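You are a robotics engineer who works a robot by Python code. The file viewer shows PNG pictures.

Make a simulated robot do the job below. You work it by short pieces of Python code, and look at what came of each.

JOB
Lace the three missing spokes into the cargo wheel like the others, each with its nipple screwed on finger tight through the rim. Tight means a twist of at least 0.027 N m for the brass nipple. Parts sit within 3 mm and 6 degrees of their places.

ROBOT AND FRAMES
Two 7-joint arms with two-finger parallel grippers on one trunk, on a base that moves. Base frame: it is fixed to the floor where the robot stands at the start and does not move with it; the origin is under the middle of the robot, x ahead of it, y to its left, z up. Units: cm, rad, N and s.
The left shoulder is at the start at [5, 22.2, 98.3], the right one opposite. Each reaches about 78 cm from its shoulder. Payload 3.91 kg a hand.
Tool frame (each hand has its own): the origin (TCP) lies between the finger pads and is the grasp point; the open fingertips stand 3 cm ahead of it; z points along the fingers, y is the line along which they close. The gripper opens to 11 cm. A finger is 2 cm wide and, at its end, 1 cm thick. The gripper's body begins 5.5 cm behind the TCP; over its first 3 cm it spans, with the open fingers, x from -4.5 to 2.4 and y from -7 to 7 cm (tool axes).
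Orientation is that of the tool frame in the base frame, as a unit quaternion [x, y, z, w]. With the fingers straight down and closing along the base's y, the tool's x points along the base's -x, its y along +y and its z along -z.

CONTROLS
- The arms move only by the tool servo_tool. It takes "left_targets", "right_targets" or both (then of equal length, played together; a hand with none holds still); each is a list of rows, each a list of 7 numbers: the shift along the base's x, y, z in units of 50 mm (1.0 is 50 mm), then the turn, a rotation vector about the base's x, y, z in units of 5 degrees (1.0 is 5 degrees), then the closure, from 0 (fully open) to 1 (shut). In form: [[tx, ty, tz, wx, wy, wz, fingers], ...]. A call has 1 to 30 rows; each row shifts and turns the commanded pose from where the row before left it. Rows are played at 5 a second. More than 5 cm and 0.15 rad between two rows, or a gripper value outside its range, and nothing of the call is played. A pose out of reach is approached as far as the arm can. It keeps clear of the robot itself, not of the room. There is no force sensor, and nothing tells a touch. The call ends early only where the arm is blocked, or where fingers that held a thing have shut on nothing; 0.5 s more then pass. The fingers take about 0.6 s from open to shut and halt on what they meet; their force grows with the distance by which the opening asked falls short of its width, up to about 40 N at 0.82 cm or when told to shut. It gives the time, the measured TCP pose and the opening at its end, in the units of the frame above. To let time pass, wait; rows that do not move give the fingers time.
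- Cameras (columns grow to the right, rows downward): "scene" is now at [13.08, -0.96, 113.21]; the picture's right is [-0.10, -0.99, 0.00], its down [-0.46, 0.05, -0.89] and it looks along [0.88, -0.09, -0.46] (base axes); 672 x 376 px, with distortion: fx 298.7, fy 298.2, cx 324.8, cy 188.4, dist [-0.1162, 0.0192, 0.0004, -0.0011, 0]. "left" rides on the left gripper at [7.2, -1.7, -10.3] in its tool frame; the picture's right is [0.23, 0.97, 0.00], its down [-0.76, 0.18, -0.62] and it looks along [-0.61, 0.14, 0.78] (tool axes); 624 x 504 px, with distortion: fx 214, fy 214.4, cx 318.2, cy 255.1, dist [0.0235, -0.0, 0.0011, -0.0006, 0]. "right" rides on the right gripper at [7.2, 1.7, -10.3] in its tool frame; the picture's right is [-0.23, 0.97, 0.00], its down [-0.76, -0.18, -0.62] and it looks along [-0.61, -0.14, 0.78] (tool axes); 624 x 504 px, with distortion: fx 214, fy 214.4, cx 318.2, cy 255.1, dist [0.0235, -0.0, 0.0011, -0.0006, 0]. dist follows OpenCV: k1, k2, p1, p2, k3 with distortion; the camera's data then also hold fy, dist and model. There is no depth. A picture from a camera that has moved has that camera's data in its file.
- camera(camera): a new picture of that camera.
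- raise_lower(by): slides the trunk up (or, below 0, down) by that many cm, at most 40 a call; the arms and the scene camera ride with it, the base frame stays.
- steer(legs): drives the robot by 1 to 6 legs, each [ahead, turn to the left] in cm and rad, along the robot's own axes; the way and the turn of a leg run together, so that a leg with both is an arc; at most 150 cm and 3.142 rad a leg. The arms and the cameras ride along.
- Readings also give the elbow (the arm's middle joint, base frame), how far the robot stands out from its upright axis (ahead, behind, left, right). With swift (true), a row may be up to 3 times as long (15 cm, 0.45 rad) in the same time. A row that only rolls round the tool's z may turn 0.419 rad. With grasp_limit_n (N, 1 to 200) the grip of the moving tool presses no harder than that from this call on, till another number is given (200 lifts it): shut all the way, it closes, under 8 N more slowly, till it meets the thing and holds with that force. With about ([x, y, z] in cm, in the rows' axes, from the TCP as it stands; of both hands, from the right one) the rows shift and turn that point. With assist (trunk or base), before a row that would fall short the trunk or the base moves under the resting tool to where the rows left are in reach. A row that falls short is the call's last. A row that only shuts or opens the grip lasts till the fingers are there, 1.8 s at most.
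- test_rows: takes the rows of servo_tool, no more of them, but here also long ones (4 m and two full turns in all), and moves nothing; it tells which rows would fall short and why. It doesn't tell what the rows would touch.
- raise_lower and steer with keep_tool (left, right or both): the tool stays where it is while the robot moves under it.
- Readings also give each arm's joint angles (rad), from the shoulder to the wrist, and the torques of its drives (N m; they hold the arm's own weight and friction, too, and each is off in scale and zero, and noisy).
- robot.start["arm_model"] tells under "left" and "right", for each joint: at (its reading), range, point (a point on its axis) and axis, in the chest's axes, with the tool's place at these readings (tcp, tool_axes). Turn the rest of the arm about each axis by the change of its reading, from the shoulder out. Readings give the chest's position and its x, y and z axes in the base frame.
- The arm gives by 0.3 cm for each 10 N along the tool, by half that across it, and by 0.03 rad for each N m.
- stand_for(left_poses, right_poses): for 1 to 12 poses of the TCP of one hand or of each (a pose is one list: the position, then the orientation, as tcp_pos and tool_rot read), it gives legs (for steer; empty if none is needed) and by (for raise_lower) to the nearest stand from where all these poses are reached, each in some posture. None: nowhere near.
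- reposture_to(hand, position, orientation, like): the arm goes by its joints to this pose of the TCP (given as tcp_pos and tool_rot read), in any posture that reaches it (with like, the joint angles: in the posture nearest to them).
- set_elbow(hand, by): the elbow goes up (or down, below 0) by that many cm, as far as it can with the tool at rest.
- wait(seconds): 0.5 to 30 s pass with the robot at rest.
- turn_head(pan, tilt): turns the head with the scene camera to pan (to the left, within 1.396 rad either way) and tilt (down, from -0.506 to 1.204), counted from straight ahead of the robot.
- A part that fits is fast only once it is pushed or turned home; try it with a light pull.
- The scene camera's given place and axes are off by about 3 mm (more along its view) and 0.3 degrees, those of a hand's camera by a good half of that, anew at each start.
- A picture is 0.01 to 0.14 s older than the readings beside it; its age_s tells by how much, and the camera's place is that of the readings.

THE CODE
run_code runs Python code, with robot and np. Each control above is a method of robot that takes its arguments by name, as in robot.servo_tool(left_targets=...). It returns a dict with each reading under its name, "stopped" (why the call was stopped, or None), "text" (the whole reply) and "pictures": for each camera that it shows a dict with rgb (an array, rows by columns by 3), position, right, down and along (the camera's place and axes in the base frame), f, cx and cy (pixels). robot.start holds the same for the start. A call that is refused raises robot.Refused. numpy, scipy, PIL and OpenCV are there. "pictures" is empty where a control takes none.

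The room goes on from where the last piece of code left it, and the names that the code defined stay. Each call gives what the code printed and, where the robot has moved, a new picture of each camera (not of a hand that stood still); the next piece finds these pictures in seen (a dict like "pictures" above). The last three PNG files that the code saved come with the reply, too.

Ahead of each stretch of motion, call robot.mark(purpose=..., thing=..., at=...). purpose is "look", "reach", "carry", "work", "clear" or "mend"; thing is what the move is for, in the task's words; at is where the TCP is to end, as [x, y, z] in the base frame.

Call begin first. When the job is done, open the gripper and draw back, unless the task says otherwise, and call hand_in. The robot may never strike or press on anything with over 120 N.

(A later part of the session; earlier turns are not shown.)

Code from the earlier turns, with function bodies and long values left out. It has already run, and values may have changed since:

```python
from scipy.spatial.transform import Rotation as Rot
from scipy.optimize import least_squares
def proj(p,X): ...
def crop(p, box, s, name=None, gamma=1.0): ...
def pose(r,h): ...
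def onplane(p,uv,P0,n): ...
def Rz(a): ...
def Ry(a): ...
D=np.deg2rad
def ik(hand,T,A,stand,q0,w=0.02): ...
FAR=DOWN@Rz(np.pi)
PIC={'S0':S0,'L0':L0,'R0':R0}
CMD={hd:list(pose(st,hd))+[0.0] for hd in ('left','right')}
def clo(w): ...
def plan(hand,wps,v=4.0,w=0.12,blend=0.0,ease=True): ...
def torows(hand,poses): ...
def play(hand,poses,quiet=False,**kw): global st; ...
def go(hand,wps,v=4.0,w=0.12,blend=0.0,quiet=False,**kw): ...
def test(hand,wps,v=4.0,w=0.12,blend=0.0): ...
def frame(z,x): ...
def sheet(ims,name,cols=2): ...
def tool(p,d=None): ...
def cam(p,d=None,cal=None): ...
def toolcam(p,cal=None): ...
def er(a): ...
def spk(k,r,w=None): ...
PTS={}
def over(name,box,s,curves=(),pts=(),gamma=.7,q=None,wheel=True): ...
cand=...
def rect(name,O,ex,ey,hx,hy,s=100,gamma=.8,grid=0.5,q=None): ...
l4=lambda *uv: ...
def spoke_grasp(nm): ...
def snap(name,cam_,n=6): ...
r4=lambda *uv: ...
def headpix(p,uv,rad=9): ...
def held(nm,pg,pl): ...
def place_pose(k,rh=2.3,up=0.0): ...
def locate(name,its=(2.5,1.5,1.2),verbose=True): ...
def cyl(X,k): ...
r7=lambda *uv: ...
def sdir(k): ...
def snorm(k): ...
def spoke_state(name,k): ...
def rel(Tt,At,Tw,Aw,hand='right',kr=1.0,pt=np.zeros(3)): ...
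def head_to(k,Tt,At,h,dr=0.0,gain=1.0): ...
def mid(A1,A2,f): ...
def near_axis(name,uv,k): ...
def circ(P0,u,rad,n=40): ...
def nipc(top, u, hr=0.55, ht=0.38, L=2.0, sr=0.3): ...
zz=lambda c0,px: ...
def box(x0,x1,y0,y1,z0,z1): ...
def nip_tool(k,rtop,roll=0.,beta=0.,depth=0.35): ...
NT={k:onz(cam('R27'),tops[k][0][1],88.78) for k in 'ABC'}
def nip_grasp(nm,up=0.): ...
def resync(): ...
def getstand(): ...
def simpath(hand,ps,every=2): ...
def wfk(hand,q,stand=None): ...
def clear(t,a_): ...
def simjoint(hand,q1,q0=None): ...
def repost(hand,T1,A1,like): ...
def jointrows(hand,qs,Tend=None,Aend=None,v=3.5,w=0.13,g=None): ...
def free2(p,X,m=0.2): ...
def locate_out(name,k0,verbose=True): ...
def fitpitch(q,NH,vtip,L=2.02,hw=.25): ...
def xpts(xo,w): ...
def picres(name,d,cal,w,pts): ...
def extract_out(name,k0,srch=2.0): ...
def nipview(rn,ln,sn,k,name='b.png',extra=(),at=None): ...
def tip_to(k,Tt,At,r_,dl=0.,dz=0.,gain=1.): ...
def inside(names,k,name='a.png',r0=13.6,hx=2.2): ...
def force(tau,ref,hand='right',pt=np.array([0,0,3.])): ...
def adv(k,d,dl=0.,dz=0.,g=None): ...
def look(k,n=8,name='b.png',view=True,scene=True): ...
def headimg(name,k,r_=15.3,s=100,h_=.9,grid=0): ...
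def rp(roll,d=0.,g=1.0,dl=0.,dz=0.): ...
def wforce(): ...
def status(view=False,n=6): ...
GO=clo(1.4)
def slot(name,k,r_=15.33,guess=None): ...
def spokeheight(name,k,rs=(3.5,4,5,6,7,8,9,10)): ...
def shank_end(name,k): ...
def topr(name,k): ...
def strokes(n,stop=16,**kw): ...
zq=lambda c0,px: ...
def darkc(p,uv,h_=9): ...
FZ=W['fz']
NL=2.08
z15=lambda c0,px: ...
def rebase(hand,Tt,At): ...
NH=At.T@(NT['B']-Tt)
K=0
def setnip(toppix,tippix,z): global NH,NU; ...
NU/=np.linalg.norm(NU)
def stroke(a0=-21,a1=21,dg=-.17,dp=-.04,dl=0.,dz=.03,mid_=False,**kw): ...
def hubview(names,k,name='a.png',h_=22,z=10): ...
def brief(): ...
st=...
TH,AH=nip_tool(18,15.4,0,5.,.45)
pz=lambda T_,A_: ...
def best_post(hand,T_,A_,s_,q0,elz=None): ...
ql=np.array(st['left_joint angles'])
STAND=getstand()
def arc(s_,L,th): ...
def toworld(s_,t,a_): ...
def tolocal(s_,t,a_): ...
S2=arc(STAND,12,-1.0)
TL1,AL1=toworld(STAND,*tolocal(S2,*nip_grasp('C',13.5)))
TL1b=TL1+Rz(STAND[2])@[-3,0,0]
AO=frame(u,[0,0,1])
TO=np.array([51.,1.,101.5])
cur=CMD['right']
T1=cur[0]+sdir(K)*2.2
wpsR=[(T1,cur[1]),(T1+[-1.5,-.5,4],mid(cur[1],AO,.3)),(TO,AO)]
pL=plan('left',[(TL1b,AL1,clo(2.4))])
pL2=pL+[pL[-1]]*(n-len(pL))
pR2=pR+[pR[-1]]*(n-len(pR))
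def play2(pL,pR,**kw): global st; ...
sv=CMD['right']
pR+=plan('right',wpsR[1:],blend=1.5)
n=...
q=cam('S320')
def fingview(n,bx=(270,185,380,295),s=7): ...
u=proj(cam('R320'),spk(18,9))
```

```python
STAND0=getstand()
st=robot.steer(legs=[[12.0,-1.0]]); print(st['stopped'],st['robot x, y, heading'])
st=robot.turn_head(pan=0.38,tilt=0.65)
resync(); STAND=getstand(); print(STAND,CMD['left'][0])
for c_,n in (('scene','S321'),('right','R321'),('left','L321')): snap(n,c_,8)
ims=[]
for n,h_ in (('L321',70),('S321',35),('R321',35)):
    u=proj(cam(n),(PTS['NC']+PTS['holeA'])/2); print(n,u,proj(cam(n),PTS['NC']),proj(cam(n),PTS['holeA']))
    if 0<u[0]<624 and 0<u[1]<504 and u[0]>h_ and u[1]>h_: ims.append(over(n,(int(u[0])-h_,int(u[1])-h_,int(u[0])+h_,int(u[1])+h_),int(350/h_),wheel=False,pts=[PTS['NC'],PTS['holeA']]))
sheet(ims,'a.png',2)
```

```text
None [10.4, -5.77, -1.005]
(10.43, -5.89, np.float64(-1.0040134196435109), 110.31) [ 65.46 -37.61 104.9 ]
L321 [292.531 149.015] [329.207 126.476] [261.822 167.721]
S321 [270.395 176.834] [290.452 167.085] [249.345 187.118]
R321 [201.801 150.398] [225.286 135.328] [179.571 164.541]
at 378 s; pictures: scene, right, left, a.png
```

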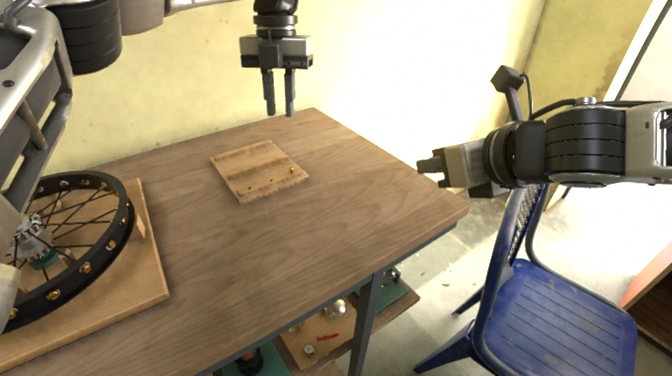

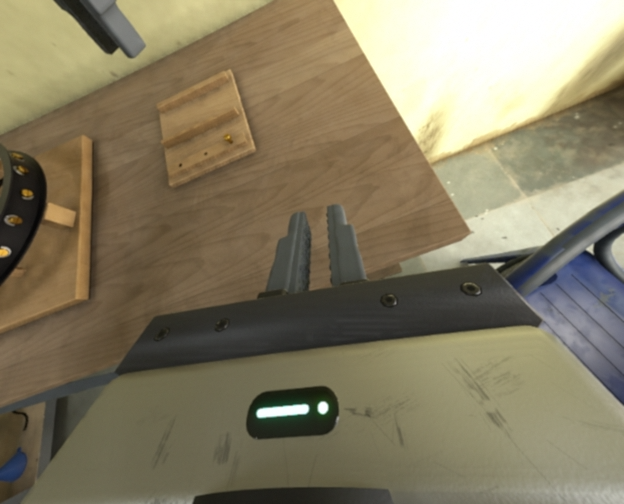

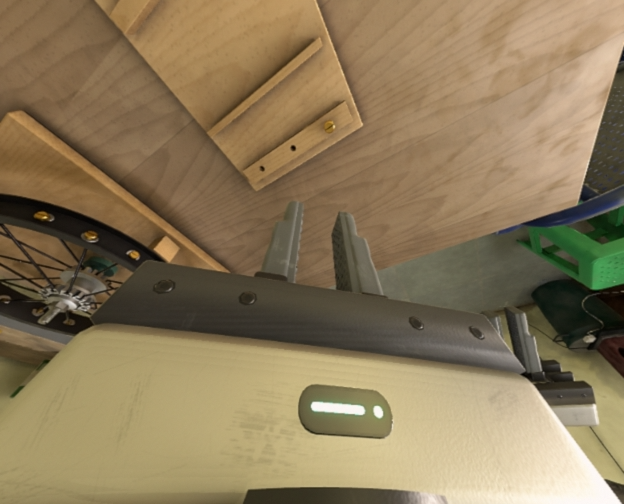

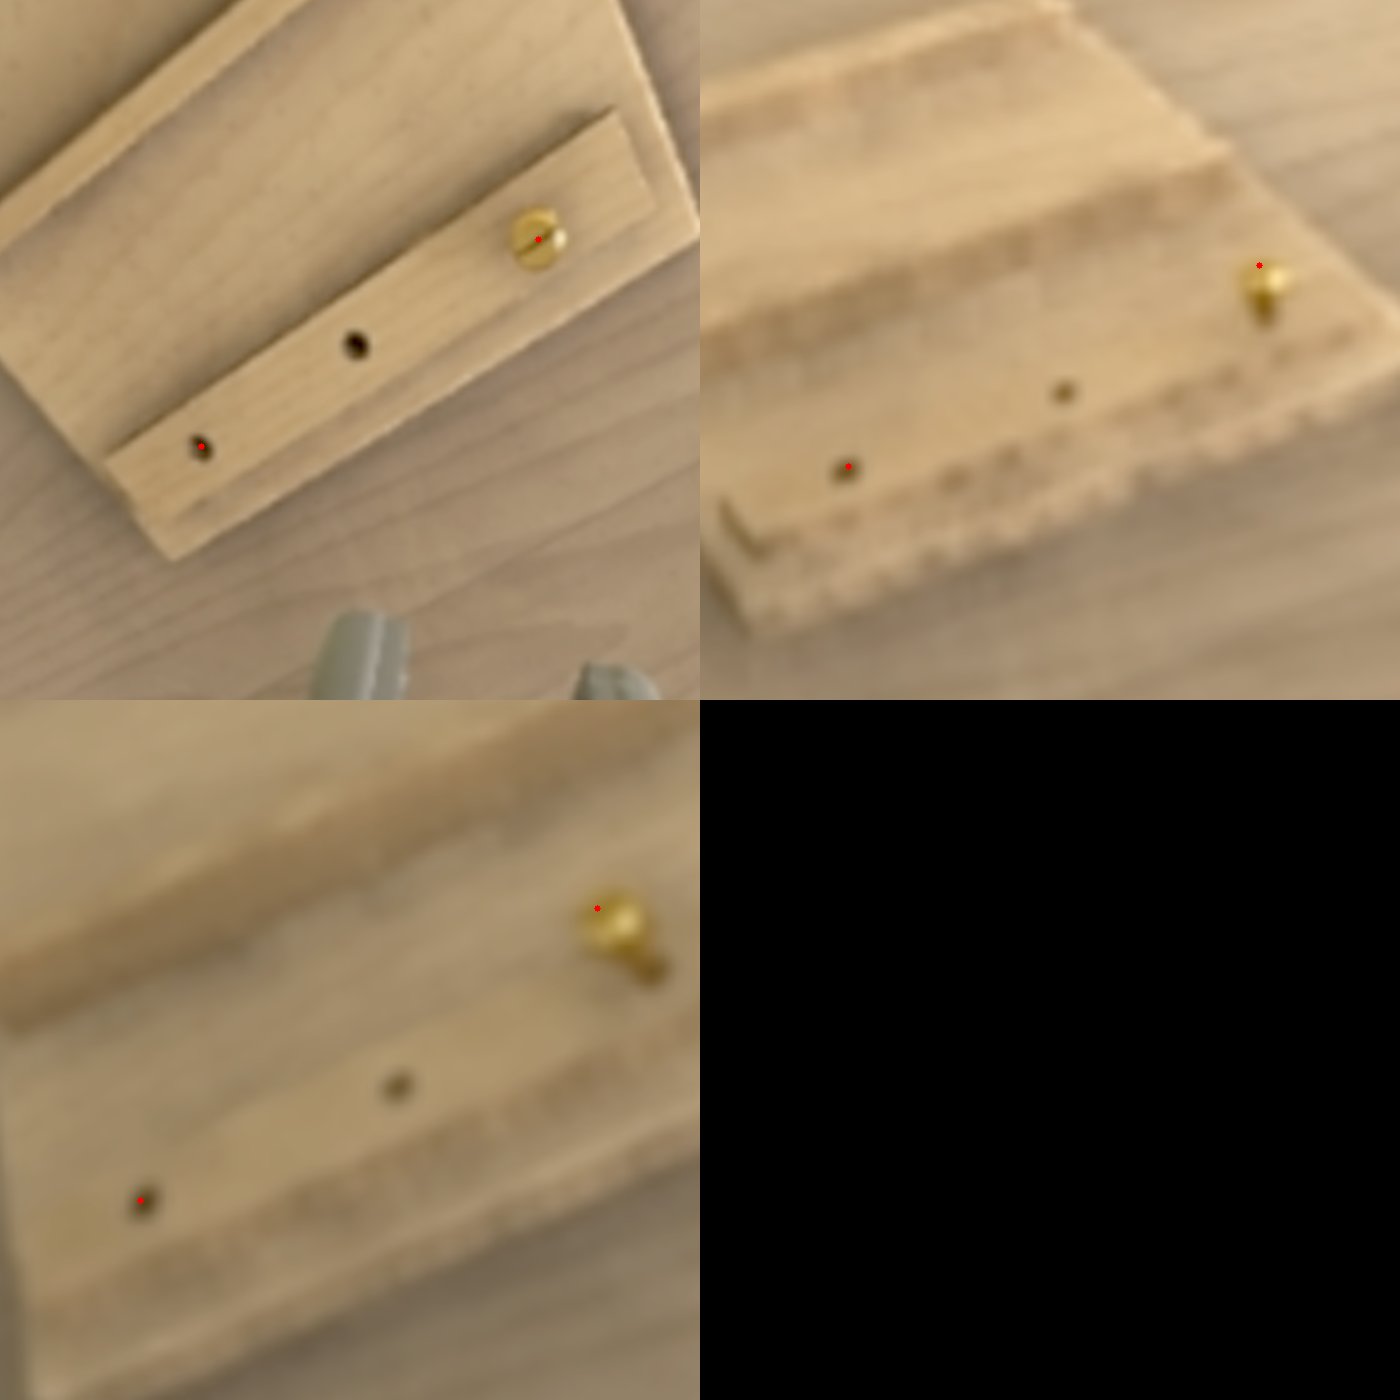

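```python
uv=np.array([222+538.5/5-.5,79+239/5-.5])
NT['C']=onplane(cam('L321'),uv,np.array([0,0,88.80]),np.array([0,0,1.])); print(NT['C'])
DEP=0.42
Tg,Ag=nip_grasp('C',0.9)
wps=[(Tg+[0,0,4],Ag),(Tg,Ag)]
test('left',wps,v=3.,blend=1.)
r=go('left',wps,v=3.,blend=1.)
def pickview(i):
    for c_,n in (('scene','S%d'%i),('right','R%d'%i),('left','L%d'%i)): snap(n,c_,8)
    Tt,At=tool(PIC['L%d'%i]); wd=PIC['L%d'%i]['w']/2
    fb=[Tt+b_@At.T for b_ in box(-1,1,wd,wd+1,0,3)+box(-1,1,-wd-1,-wd,0,3)]; cv=nipc(NT['C'],np.array([0,0,-1.]),hr=.52,ht=.4,L=1.15,sr=.26)
    ims=[];ims2=[]
    for c_,h_ in (('L',40),('S',20),('R',20)):
        n=c_+str(i); u=proj(cam(n),NT['C']); bx=(int(u[0])-h_,int(u[1])-h_,int(u[0])+h_,int(u[1])+h_); print(n,bx,u)
        ims.append(over(n,bx,240//h_,curves=cv+fb,wheel=False,gamma=.9)); ims2.append(crop(PIC[n],bx,240//h_,None,.9))
    sheet(ims+ims2,'a.png',3); print('top in tool',At.T@(NT['C']-Tt)); return Tt,At
Tt,At=pickview(322)
```

```text
[ 67.071 -39.713  88.8  ]
7 every row is in reach
stopped: None | t 380.2
left [67.14, -39.88, 92.3] [0.922, -0.385, -0.04, -0.016] w 2.29 
  q [1.782, 0.435, -2.168, 0.714, -1.023, 1.482, 0.387] 
  tau [15.15, -0.55, 2.74, -1.84, 0.04, -0.06, 0.07] elbow [55.85, -15.42, 115.05]
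  err [-0.088 -0.01   0.063] [-0.097  0.008 -0.325]
L322 (277, 173, 357, 253) [317.435 213.611]
S322 (270, 147, 310, 187) [290.572 167.761]
R322 (205, 116, 245, 156) [225.999 136.107]
top in tool [ 0.142 -0.082  3.472]
at 380 s; pictures: scene, left, a.png
```

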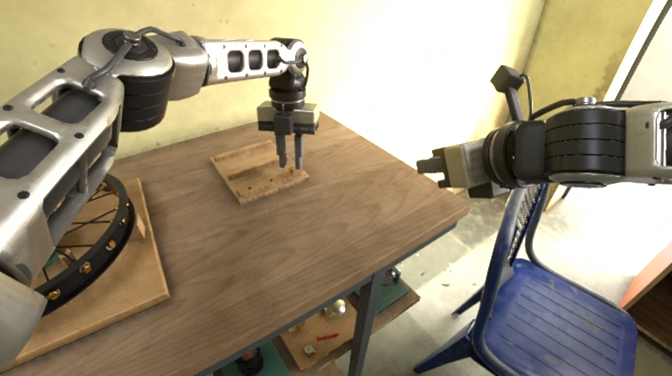

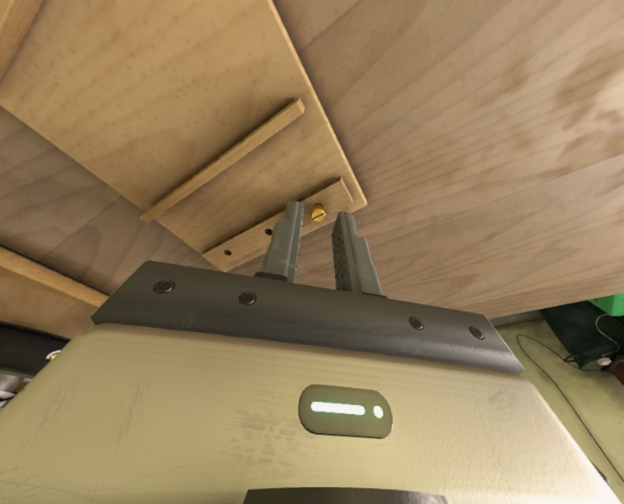

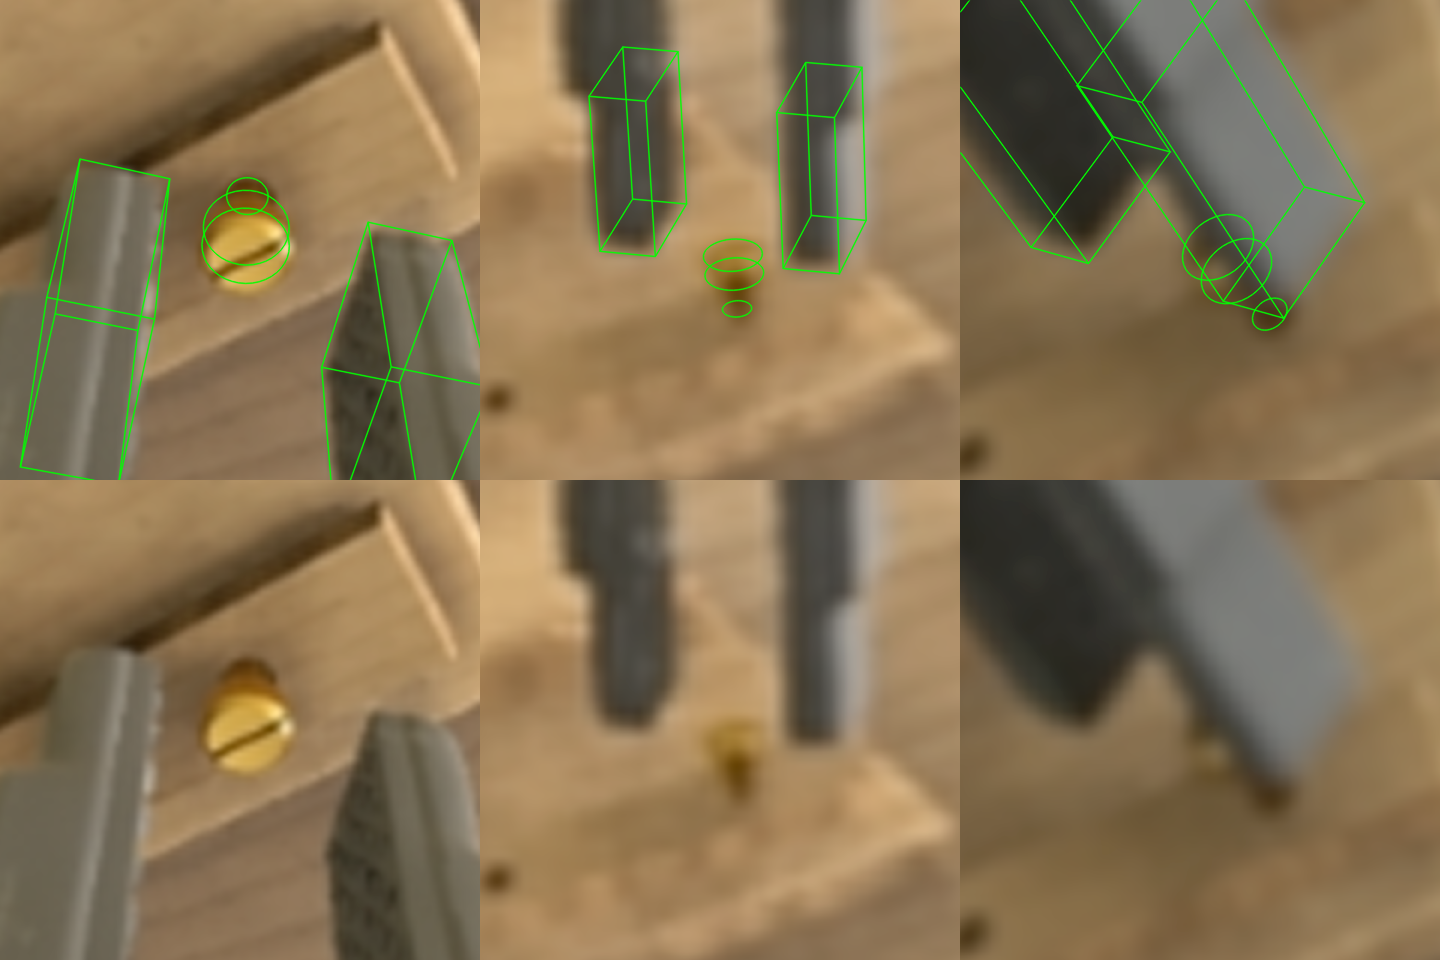

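```python
h_=onplane(toolcam('L322'),np.array([317.83,215.0]),np.array([0,0,3.48]),np.array([0,0,1.])); print(h_)
dT=At@(h_-np.array([.06,-.01,FZ-DEP])); print(dT)
cur=CMD['left']
play('left',[(cur[0]+dT*.6,cur[1],cur[2]),(cur[0]+dT,cur[1],cur[2])],quiet=True)
Tt2,At2=pickview(323); print('moved',Tt2-Tt)
```

```text
[ 0.037 -0.028  3.48 ]
[-0.06   0.086 -0.927]
L323 (274, 180, 354, 260) [314.612 220.795]
S323 (270, 147, 310, 187) [290.543 167.758]
R323 (206, 116, 246, 156) [226.104 136.292]
top in tool [ 0.016 -0.25   2.596]
moved [-0.089 -0.154 -0.884]
at 381 s; pictures: scene, left, a.png
```

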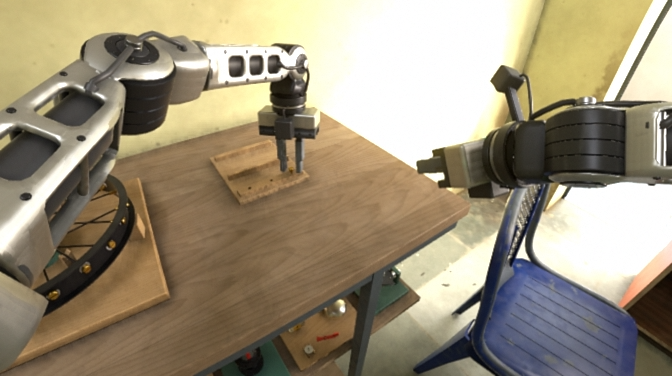

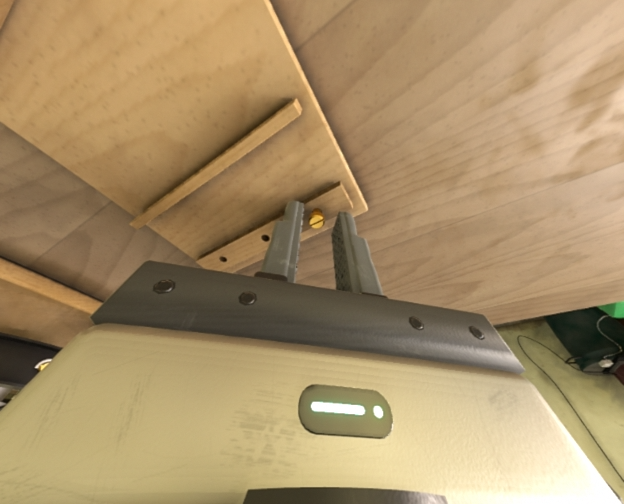

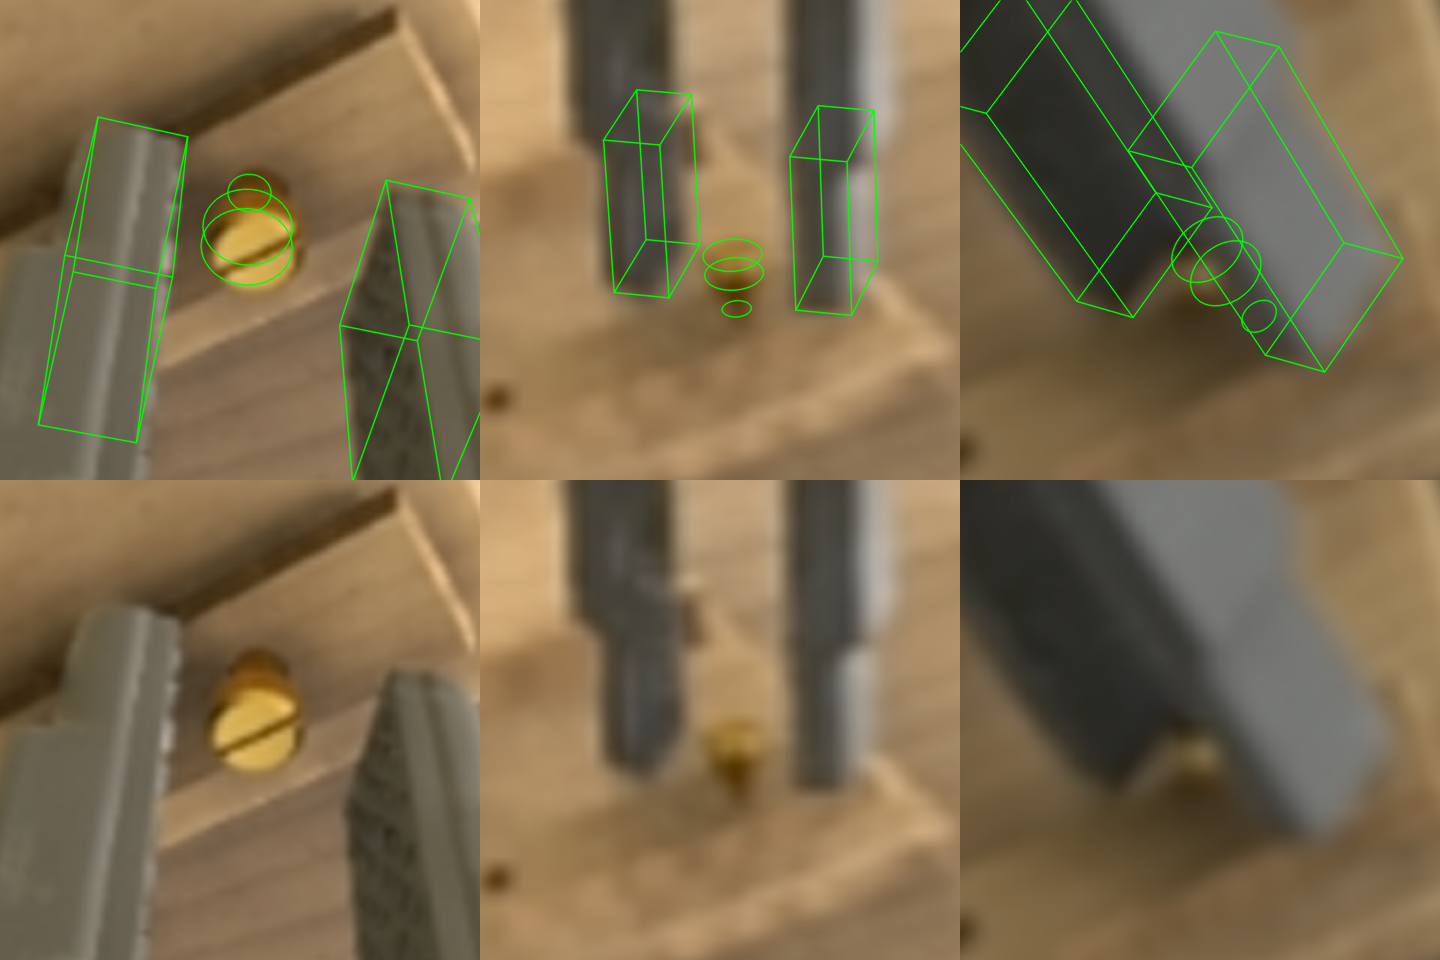

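```python
h_=onplane(toolcam('L323'),np.array([316.17,221.33]),np.array([0,0,2.61]),np.array([0,0,1.])); print(h_)
dT=At2@((h_-np.array([.03,-.01,FZ-DEP]))*[.8,.8,1]); cur=CMD['left']
play('left',[(cur[0]+dT,cur[1],cur[2])],quiet=True)
Tt3,At3=pickview(324); print('moved',At3.T@(Tt3-Tt2))
```

```text
[-0.008 -0.135  2.61 ]
L324 (278, 180, 358, 260) [318.648 220.051]
S324 (270, 147, 310, 187) [290.573 167.767]
R324 (205, 116, 245, 156) [225.996 136.11 ]
top in tool [ 0.195 -0.009  2.486]
moved [-0.18  -0.244  0.11 ]
at 382 s; pictures: scene, a.png
```

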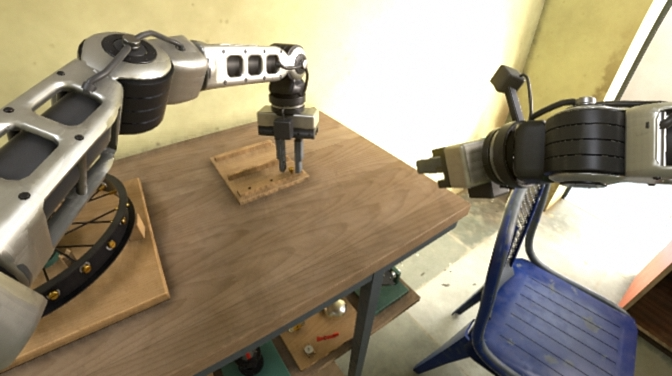

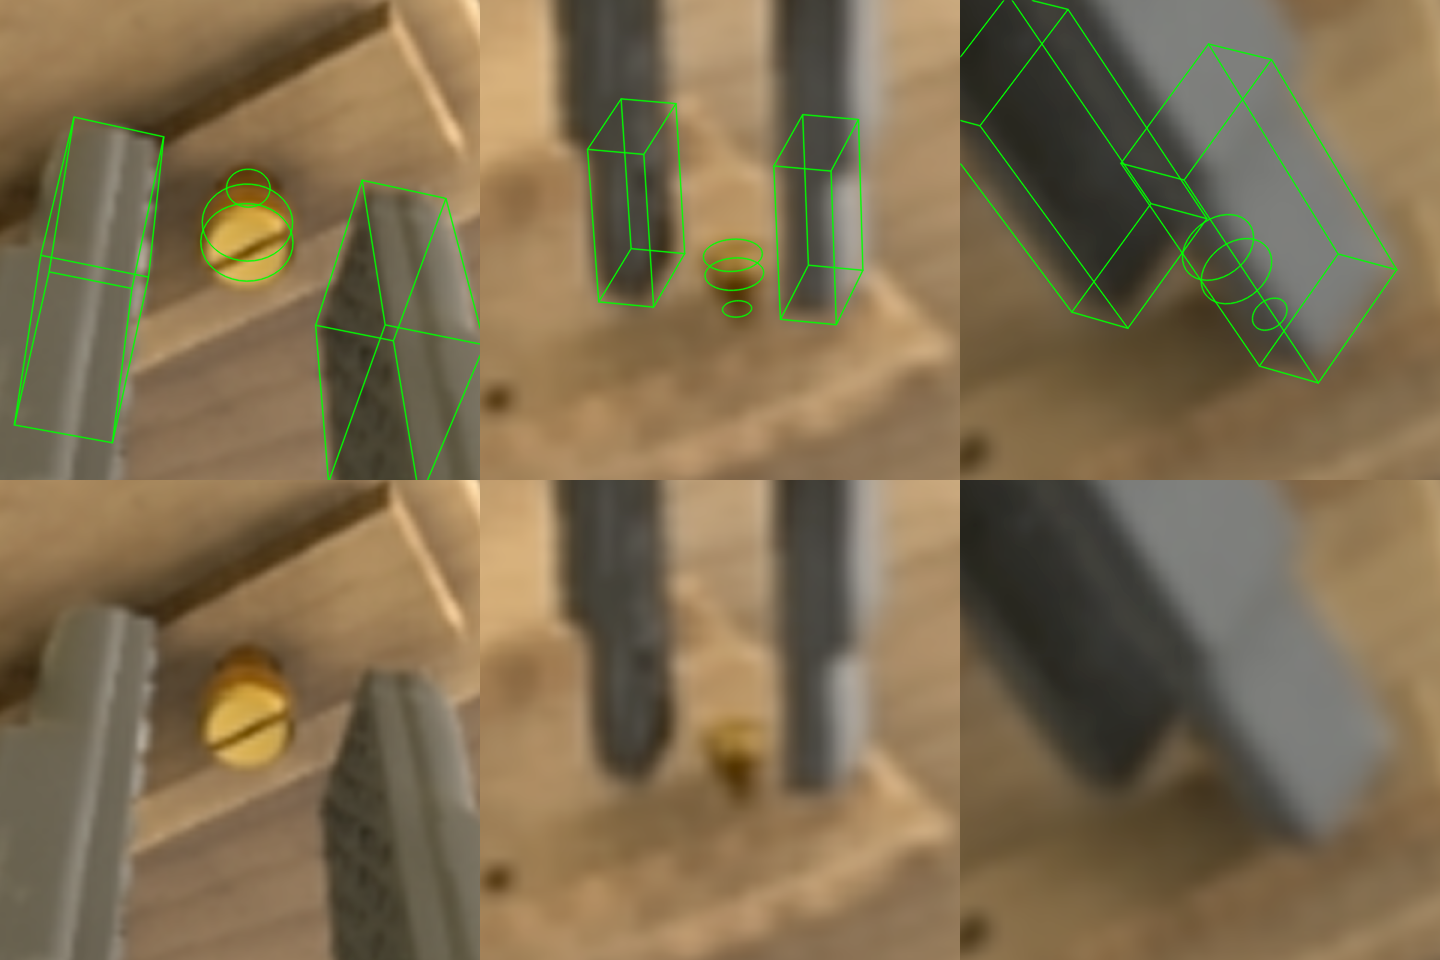

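```python
cur=CMD['left']; T_=cur[0]+[0,0,-.08]
play('left',[(T_,cur[1],clo(1.7)),(T_,cur[1],1.0)],grasp_limit_n=15)
Tt4,At4=pickview(325)
```

```text
stopped: None | t 382.8
left [67.14, -39.73, 91.38] [0.923, -0.382, -0.04, -0.017] w 0.97 
  q [1.77, 0.443, -2.169, 0.735, -1.028, 1.457, 0.401] 
  tau [14.69, -0.93, 2.98, -2.21, 0.06, -0.04, 0.02] elbow [56.12, -14.82, 114.82]
  err [-0.074 -0.041  0.21 ] [ 0.021 -0.046  0.032]
L325 (278, 179, 358, 259) [318.594 219.781]
S325 (270, 147, 310, 187) [290.543 167.746]
R325 (205, 116, 245, 156) [225.875 136.173]
top in tool [ 0.179 -0.009  2.551]
at 383 s; pictures: scene, left, a.png
```

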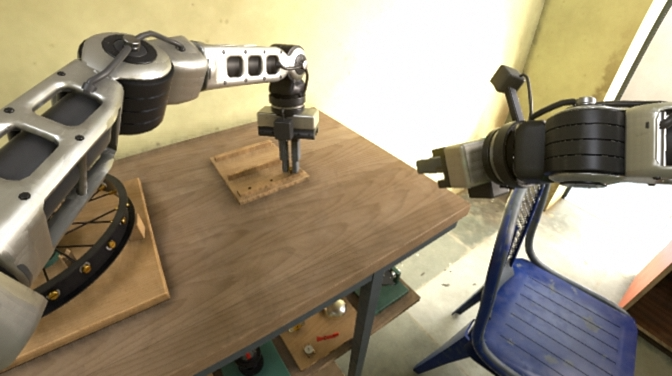

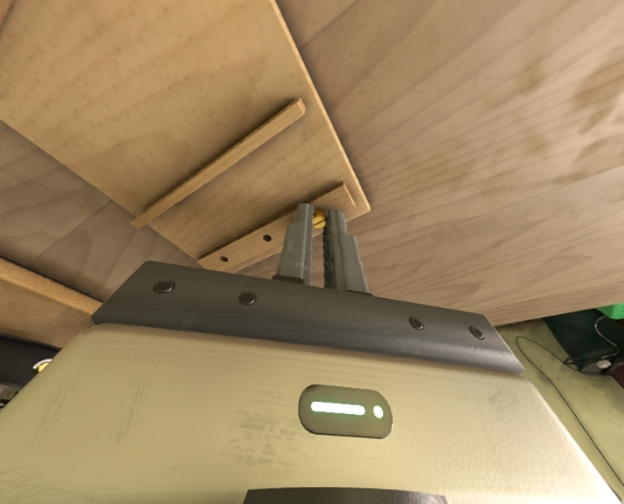

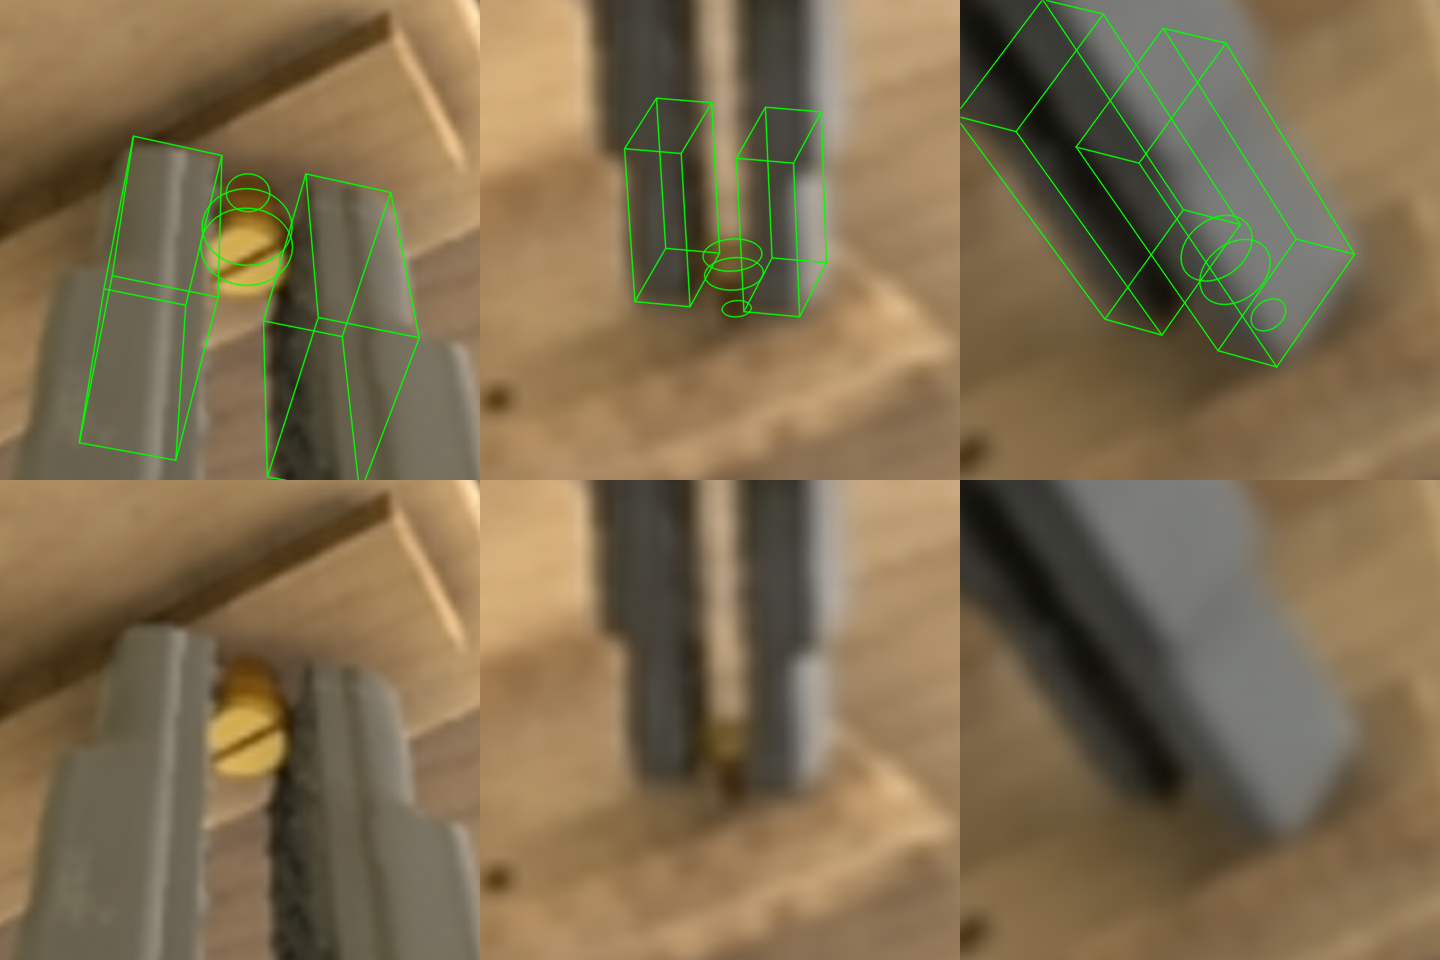

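```python
cur=CMD['left']; ql=np.array(st['left_joint angles'])
Tp,Ap=toworld(STAND,*tolocal(STAND0,TH-3.5*AH[:,2]+[0,0,10.5],AH))
q1,e,el=ik('left',cur[0]+[0,0,4.5],cur[1],STAND,ql); print(q1,e,el)
q2,e,el=ik('left',Tp,Ap,STAND,np.array([1.75,.9,-2.17,2.,-1.4,-.8,-.1])); print(q2,e,el)
svq=st['left_joint angles']; st['left_joint angles']=list(q1); CMD['left']=[cur[0]+[0,0,4.5],cur[1],1.0]
wp=jointrows('left',[q2],Tp,Ap); ps=plan('left',wp,v=3.,w=.11); CMD['left']=cur; st['left_joint angles']=svq
ps=[(cur[0]+[0,0,z],cur[1],1.0) for z in (.5,1.5,3.,4.3)]+ps; print(len(ps))
tr,ar=pose(st,'right')
for t,a_,g in ps[::2]:
    tl,al=tolocal(STAND,t,a_); print(tl.round(1),al[:,2].round(2),'dist to right tips',np.linalg.norm(t+4.7*a_[:,2]-tr-3*ar[:,2]).round(1),clear(t,a_))
simpath('left',ps,2)
print(robot.test_rows(left_targets=torows('left',ps))['text'])
for rl in (100,-100): print(rl,robot.test_rows(left_targets=torows('left',ps+[(Tp,Ap@Rz(D(rl)),1.0)]))['text'])
```

```text
[ 1.84   0.435 -2.161  0.705 -1.018  1.548  0.386] 4.410401094330359e-06 [ 55.655 -15.03  116.603]
[ 1.917  1.193 -2.273  2.033 -1.317 -0.474 -0.286] 2.549415508156467e-05 [ 61.221   6.163 113.301]
24
[59.  29.8 91.7] [-0.09 -0.02 -1.  ] dist to right tips 30.1 (np.float64(25.2), np.float64(1.5))
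[59.  29.8 94.2] [-0.09 -0.02 -1.  ] dist to right tips 29.1 (np.float64(25.5), np.float64(4.0))
[59.3 29.9 95.3] [-0.06 -0.02 -1.  ] dist to right tips 28.9 (np.float64(25.8), np.float64(5.1))
[60.6 30.3 93.5] [ 0.08 -0.05 -1.  ] dist to right tips 30.3 (np.float64(25.9), np.float64(3.4))
[61.7 30.1 92. ] [ 0.24 -0.1  -0.97] dist to right tips 31.0 (np.float64(25.7), np.float64(2.0))
[62.2 29.3 91.2] [ 0.39 -0.18 -0.9 ] dist to right tips 30.6 (np.float64(24.9), np.float64(1.5))
[62.1 27.8 91.3] [ 0.51 -0.27 -0.81] dist to right tips 29.0 (np.float64(24.4), np.float64(2.0))
[61.3 26.1 92.2] [ 0.62 -0.38 -0.69] dist to right tips 26.5 (np.float64(24.0), np.float64(3.4))
[59.9 24.1 93.9] [ 0.7  -0.47 -0.53] dist to right tips 23.1 (np.float64(23.6), np.float64(5.7))
[57.8 22.3 96.4] [ 0.76 -0.55 -0.35] dist to right tips 19.4 (np.float64(23.1), np.float64(8.5))
[55.1 20.8 99.6] [ 0.78 -0.6  -0.15] dist to right tips 16.1 (np.float64(22.3), np.float64(10.4))
[ 52.4  19.9 102.6] [ 0.79 -0.62  0.02] dist to right tips 14.6 (np.float64(21.5), np.float64(12.3))
0 tcp [ 67.2 -39.7  91.7] wrist [ 68.4 -40.9 110.6] elbow [ 56.  -15.1 114.8] [ 1.78  0.44 -2.17  0.72 -1.03  1.47  0.39] 0.0
2 tcp [ 67.2 -39.7  94.2] wrist [ 68.4 -40.9 113.1] elbow [ 55.8 -15.  116. ] [ 1.82  0.44 -2.16  0.72 -1.02  1.52  0.39] 0.0
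4 tcp [ 67.5 -39.9  95.3] wrist [ 68.4 -40.6 114.2] elbow [ 55.9 -14.6 116.6] [ 1.84  0.45 -2.16  0.73 -1.03  1.51  0.37] 0.0
6 tcp [ 68.5 -40.8  93.5] wrist [ 68.5 -39.  112.4] elbow [ 57.2 -12.7 116.3] [ 1.84  0.53 -2.15  0.86 -1.08  1.31  0.31] 0.0
8 tcp [ 69.  -41.8  92. ] wrist [ 68.2 -36.9 110.3] elbow [ 58.6 -10.2 115.8] [ 1.83  0.63 -2.12  1.02 -1.14  1.09  0.24] 0.0
10 tcp [ 68.5 -42.7  91.2] wrist [ 67.5 -34.6 108.4] elbow [ 59.8  -7.6 115.1] [ 1.82  0.73 -2.1   1.17 -1.21  0.88  0.17] 0.0
12 tcp [ 67.3 -43.3  91.3] wrist [ 66.4 -32.3 106.7] elbow [ 60.6  -5.  114.3] [ 1.8   0.82 -2.08  1.32 -1.27  0.67  0.11] 0.0
14 tcp [ 65.3 -43.6  92.2] wrist [ 65.  -29.9 105.2] elbow [ 61.2  -2.4 113.4] [ 1.78  0.91 -2.05  1.47 -1.33  0.46  0.06] 0.0
16 tcp [ 62.9 -43.4  93.9] wrist [ 63.3 -27.4 104. ] elbow [ 61.5   0.1 112.7] [ 1.76  1.   -2.04  1.61 -1.42  0.25  0.04] 0.0
18 tcp [ 60.2 -42.7  96.4] wrist [ 61.4 -24.9 103.1] elbow [ 61.7   2.9 110.7] [ 1.64  1.11 -1.89  1.76 -1.77  0.1   0.25] 0.0
20 tcp [ 57.5 -41.2  99.6] wrist [ 59.2 -22.5 102.5] elbow [ 60.9   6.2 105. ] [ 1.1   1.18 -1.27  1.9  -2.2   0.09  0.46] 0.0
22 tcp [ 55.4 -39.4 102.6] wrist [ 57.3 -20.5 102.2] elbow [ 59.2   8.3 100.3] [ 0.64  1.14 -0.75  2.01 -2.4   0.07  0.5 ] 0.0
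23 tcp [ 55.  -39.  103.2] wrist [ 56.9 -20.1 102.1] elbow [58.8  8.6 99.4] [ 0.56  1.13 -0.66  2.03 -2.43  0.07  0.5 ] 0.0
every row is in reach
100 every row is in reach
-100 every row is in reach
at 383 s; pictures: scene
```

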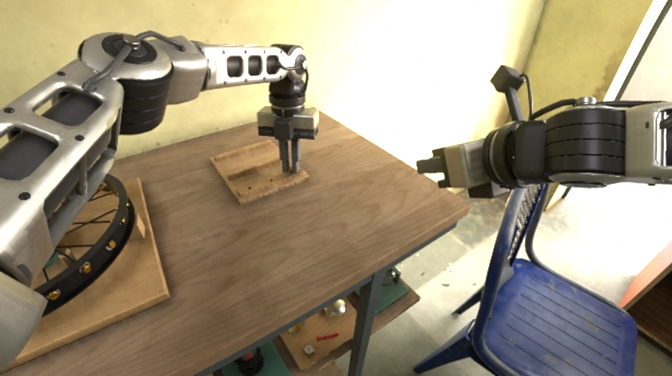

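```python
robot.mark(purpose='carry',thing='third nipple to the left hole of the rim',at=[float(x) for x in TH])
cur=CMD['left']; fw=Rz(STAND[2])@[1,0,0]
ps=[(cur[0]+[0,0,z]-fw*b_,cur[1],1.0) for z,b_ in ((.5,0),(1.5,0),(3.2,0),(6,.6),(9.3,1.8),(12,3.0),(13.8,4.0),(14.6,4.5))]
print(robot.test_rows(left_targets=torows('left',ps))['text'])
play('left',ps)
for c_,n in (('scene','S326'),('right','R326'),('left','L326')): snap(n,c_,10)
Tt,At=tool(PIC['L326']); wd=PIC['L326']['w']/2
fb=[Tt+b_@At.T for b_ in box(-1,1,wd,wd+1,0,3)+box(-1,1,-wd-1,-wd,0,3)]; cv=nipc(Tt+At@[0.,0,2.6],At@[.087,0,.996],hr=.52,ht=.4,L=NL,sr=.26)
ims=[];ims2=[]
for c_,h_ in (('L',24),('S',20),('R',20)):
    n=c_+'326'; u=proj(cam(n),Tt+At@[0,0,3.4]); bx=(int(u[0])-h_,int(u[1])-h_,int(u[0])+h_,int(u[1])+h_); print(n,bx,u)
    ims.append(over(n,bx,240//h_,curves=cv+fb,wheel=False,gamma=.9)); ims2.append(crop(PIC[n],bx,240//h_,None,.9))
sheet(ims+ims2,'a.png',3)
```

```text
every row is in reach
stopped: None | t 384.9
left [64.81, -36.03, 105.91] [0.923, -0.381, -0.04, -0.016] w 0.97 
  q [2.091, 0.56, -2.124, 0.96, -1.03, 1.696, 0.515] 
  tau [12.78, -3.0, 3.91, -2.29, 0.14, 0.06, -0.01] elbow [56.76, -10.18, 122.4]
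  err [ 0.012 -0.137  0.14 ] [-0.08  -0.004  0.142]
L326 (294, 192, 342, 240) [318.098 216.07 ]
S326 (253, 95, 293, 135) [273.245 115.841]
R326 (84, 37, 124, 77) [104.862  57.204]
at 385 s; pictures: scene, left, a.png
```

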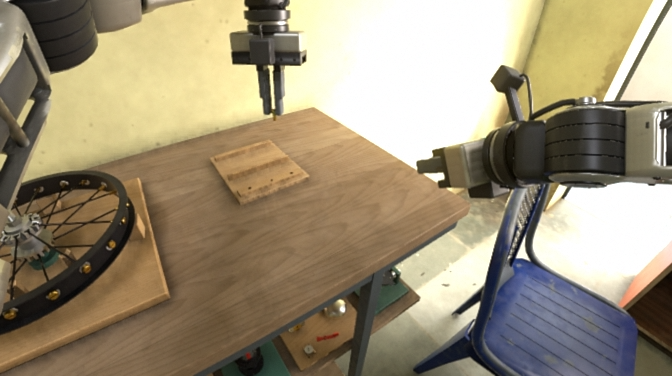

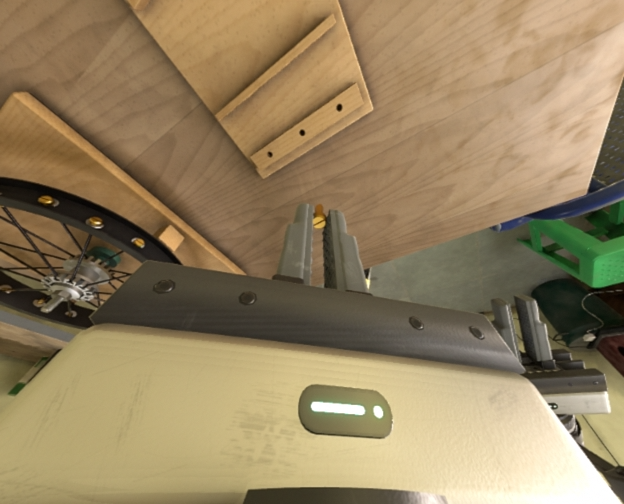

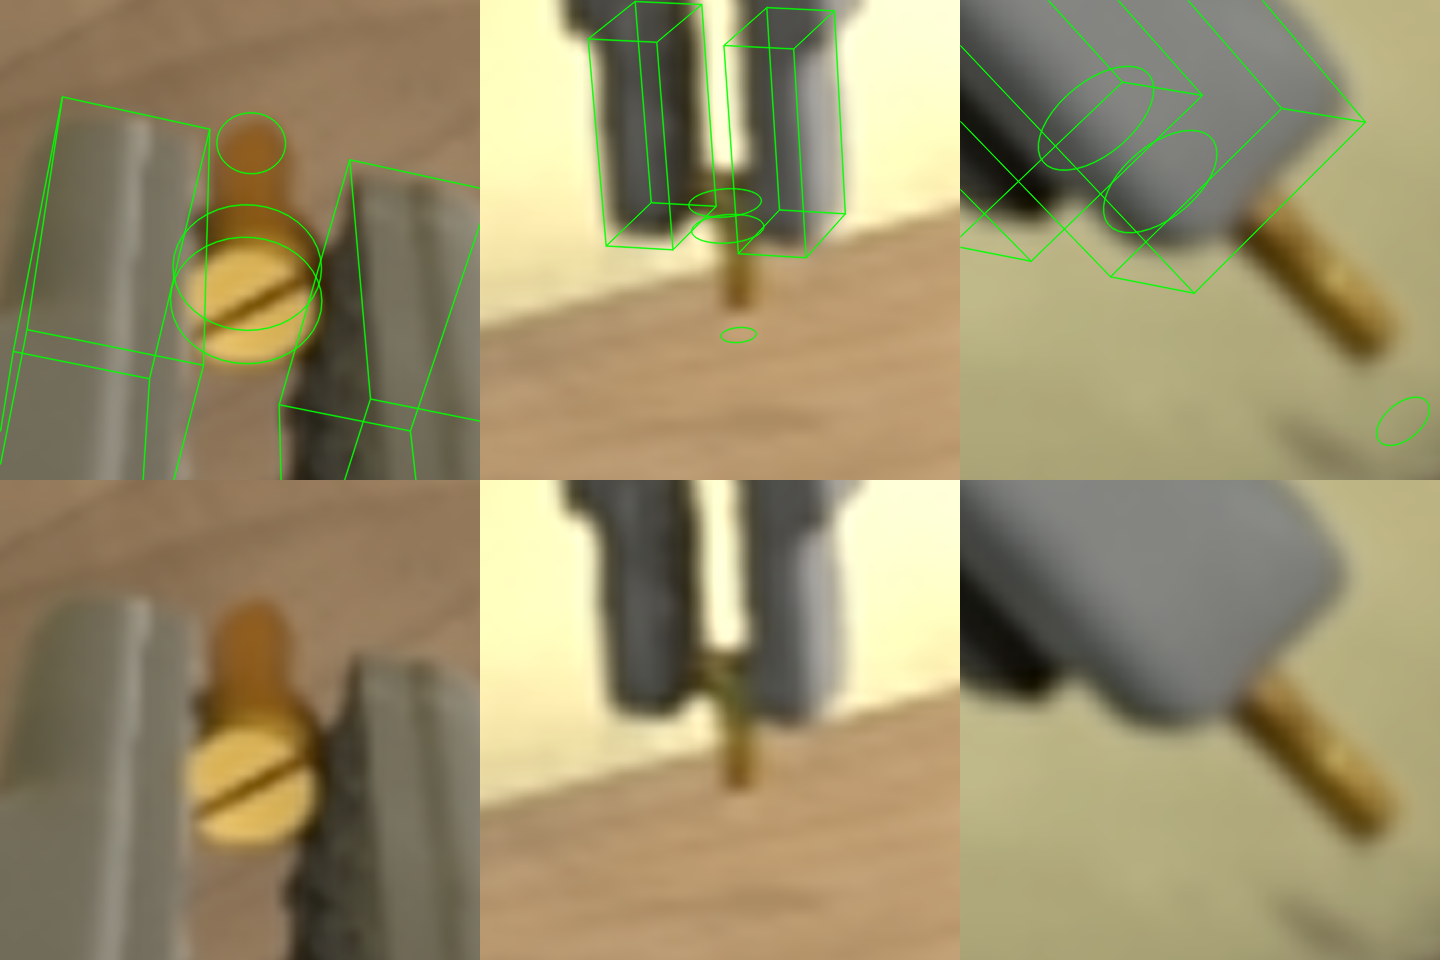

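```python
def setnip(pic,toppix,tippix,z):
    global NH,NU
    q=toolcam(pic); NH=onplane(q,np.array(toppix),np.array([0,0,z]),np.array([0,0,1.]))
    un=lambda a_:np.array([a_[0],a_[1],np.sqrt(1-a_@a_)])
    a_=least_squares(lambda a_:proj(q,NH+NL*un(a_)+[.26,0,0])-np.array(tippix),[.08,0]).x; NU=un(a_); print('NH',NH,'pitch,yaw',np.rad2deg(a_))
setnip('L326',(294+25.1-.5,192+30.8-.5),(294+25.7-.5,192+11.8-.5),2.42)
st=robot.steer(legs=[[-12.0,1.0]]); print(st['stopped'],st['robot x, y, heading'],st['left_grip_width'])
resync(); STAND=getstand(); print(STAND,CMD['left'][0],CMD['right'][0])
```

```text
NH [0.063 0.019 2.42 ] pitch,yaw [ 4.145 -1.228]
None [0.09, -0.48, -0.012] 0.97
(0.31, -0.21, np.float64(-0.007899835659820506), 110.32) [ 55.04  28.93 105.8 ] [ 51.11   0.69 101.47]
at 388 s; pictures: scene, right, left
```

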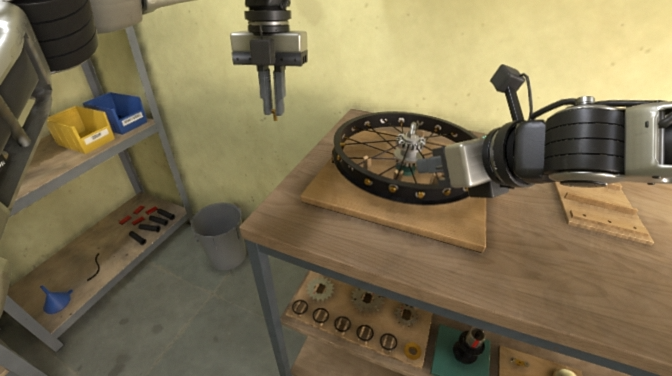

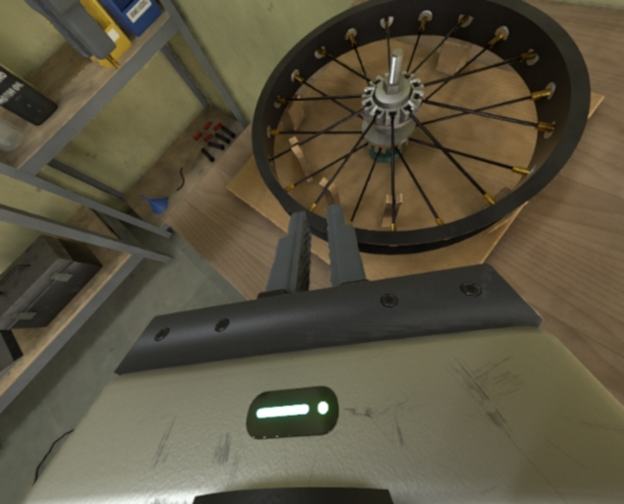

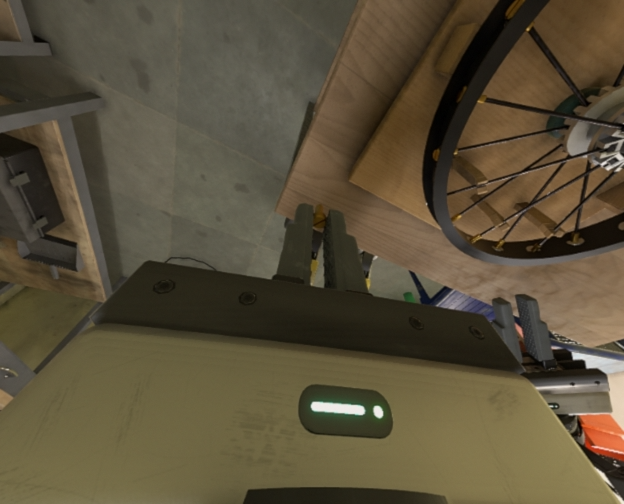

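```python
for c_,n in (('scene','S327'),('right','R327'),('left','L327')): snap(n,c_,8); locate(n,(4,2.5,1.5,1.2))
K=18; cur=CMD['left']; ql=np.array(st['left_joint angles'])
Tp,Ap=nip_tool(K,18.6,0,5.,.55); print(Tp,cyl(Tp+Ap@(NH+NL*NU),K))
def cand(dy,back=1.5,up=2.,n=22):
    out=[]
    for f in np.arange(1,n+1)/n:
        s=f-0.6*np.sin(2*np.pi*f)/(2*np.pi); b_=np.sin(np.pi*s); so=min(1,s/.93)
        out.append((cur[0]+(Tp-cur[0])*s+(er(142)*back+[0,0,up])*np.sin(np.pi*s**1.6),Rz(D(dy)*np.sin(np.pi*so))@mid(cur[1],Ap,so),1.0))
    return out
for dy in (-30,-20,-15,-10,-5,0,5,10,20):
    q=ql.copy(); L_=0; mn=9; mx=0
    for t,a_,g in cand(dy,n=60):
        q2,e,el=ik('left',t,a_,STAND,q); L_+=np.linalg.norm(q2-q); mx=max(mx,np.abs(q2-q).max()); q=q2; mn=min(mn,abs(q[5]))
    print(dy,q.round(2),el.round(0),'len %.2f'%L_,'min|q6| %.2f'%mn,'max step %.2f'%mx,round(e,2))
```

```text
Traceback (most recent call last):
  File "code132", line 1, in <module>
    for c_,n in (('scene','S327'),('right','R327'),('left','L327')): snap(n,c_,8); locate(n,(4,2.5,1.5,1.2))
                                                                                   ~~~~~~^^^^^^^^^^^^^^^^^^^
  File "code21", line 5, in locate
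    extract(name,sr)
    ~~~~~~~^^^^^^^^^
  File "code14", line 79, in extract
    X=spk(k,r_)
  File "code14", line 33, in spk
    z=np.where(k%2==0,w['zt']-w['st']*(r-8),w['zb']+w['sb']*(r-8)); return wp(w['ph']+18*k,r,z,w)
                                                                           ~~^^^^^^^^^^^^^^^^^^^^
TypeError: 'list' object is not callable
at 388 s; pictures: none, as the robot has not moved
```

```python
import linecache,re
src=''.join(linecache.getlines('code14')); i=src.find('def wp'); j=src.find('\ndef ',i+5); print(src[i:j]); exec(src[i:j])
# check that no other helper was overwritten
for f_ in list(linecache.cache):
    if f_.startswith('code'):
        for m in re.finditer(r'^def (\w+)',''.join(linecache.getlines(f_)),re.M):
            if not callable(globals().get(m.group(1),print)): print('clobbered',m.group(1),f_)
```

```text
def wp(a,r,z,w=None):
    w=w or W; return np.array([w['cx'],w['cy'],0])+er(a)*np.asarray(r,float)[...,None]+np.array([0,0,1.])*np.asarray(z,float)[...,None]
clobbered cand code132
at 388 s; pictures: none, as the robot has not moved
```

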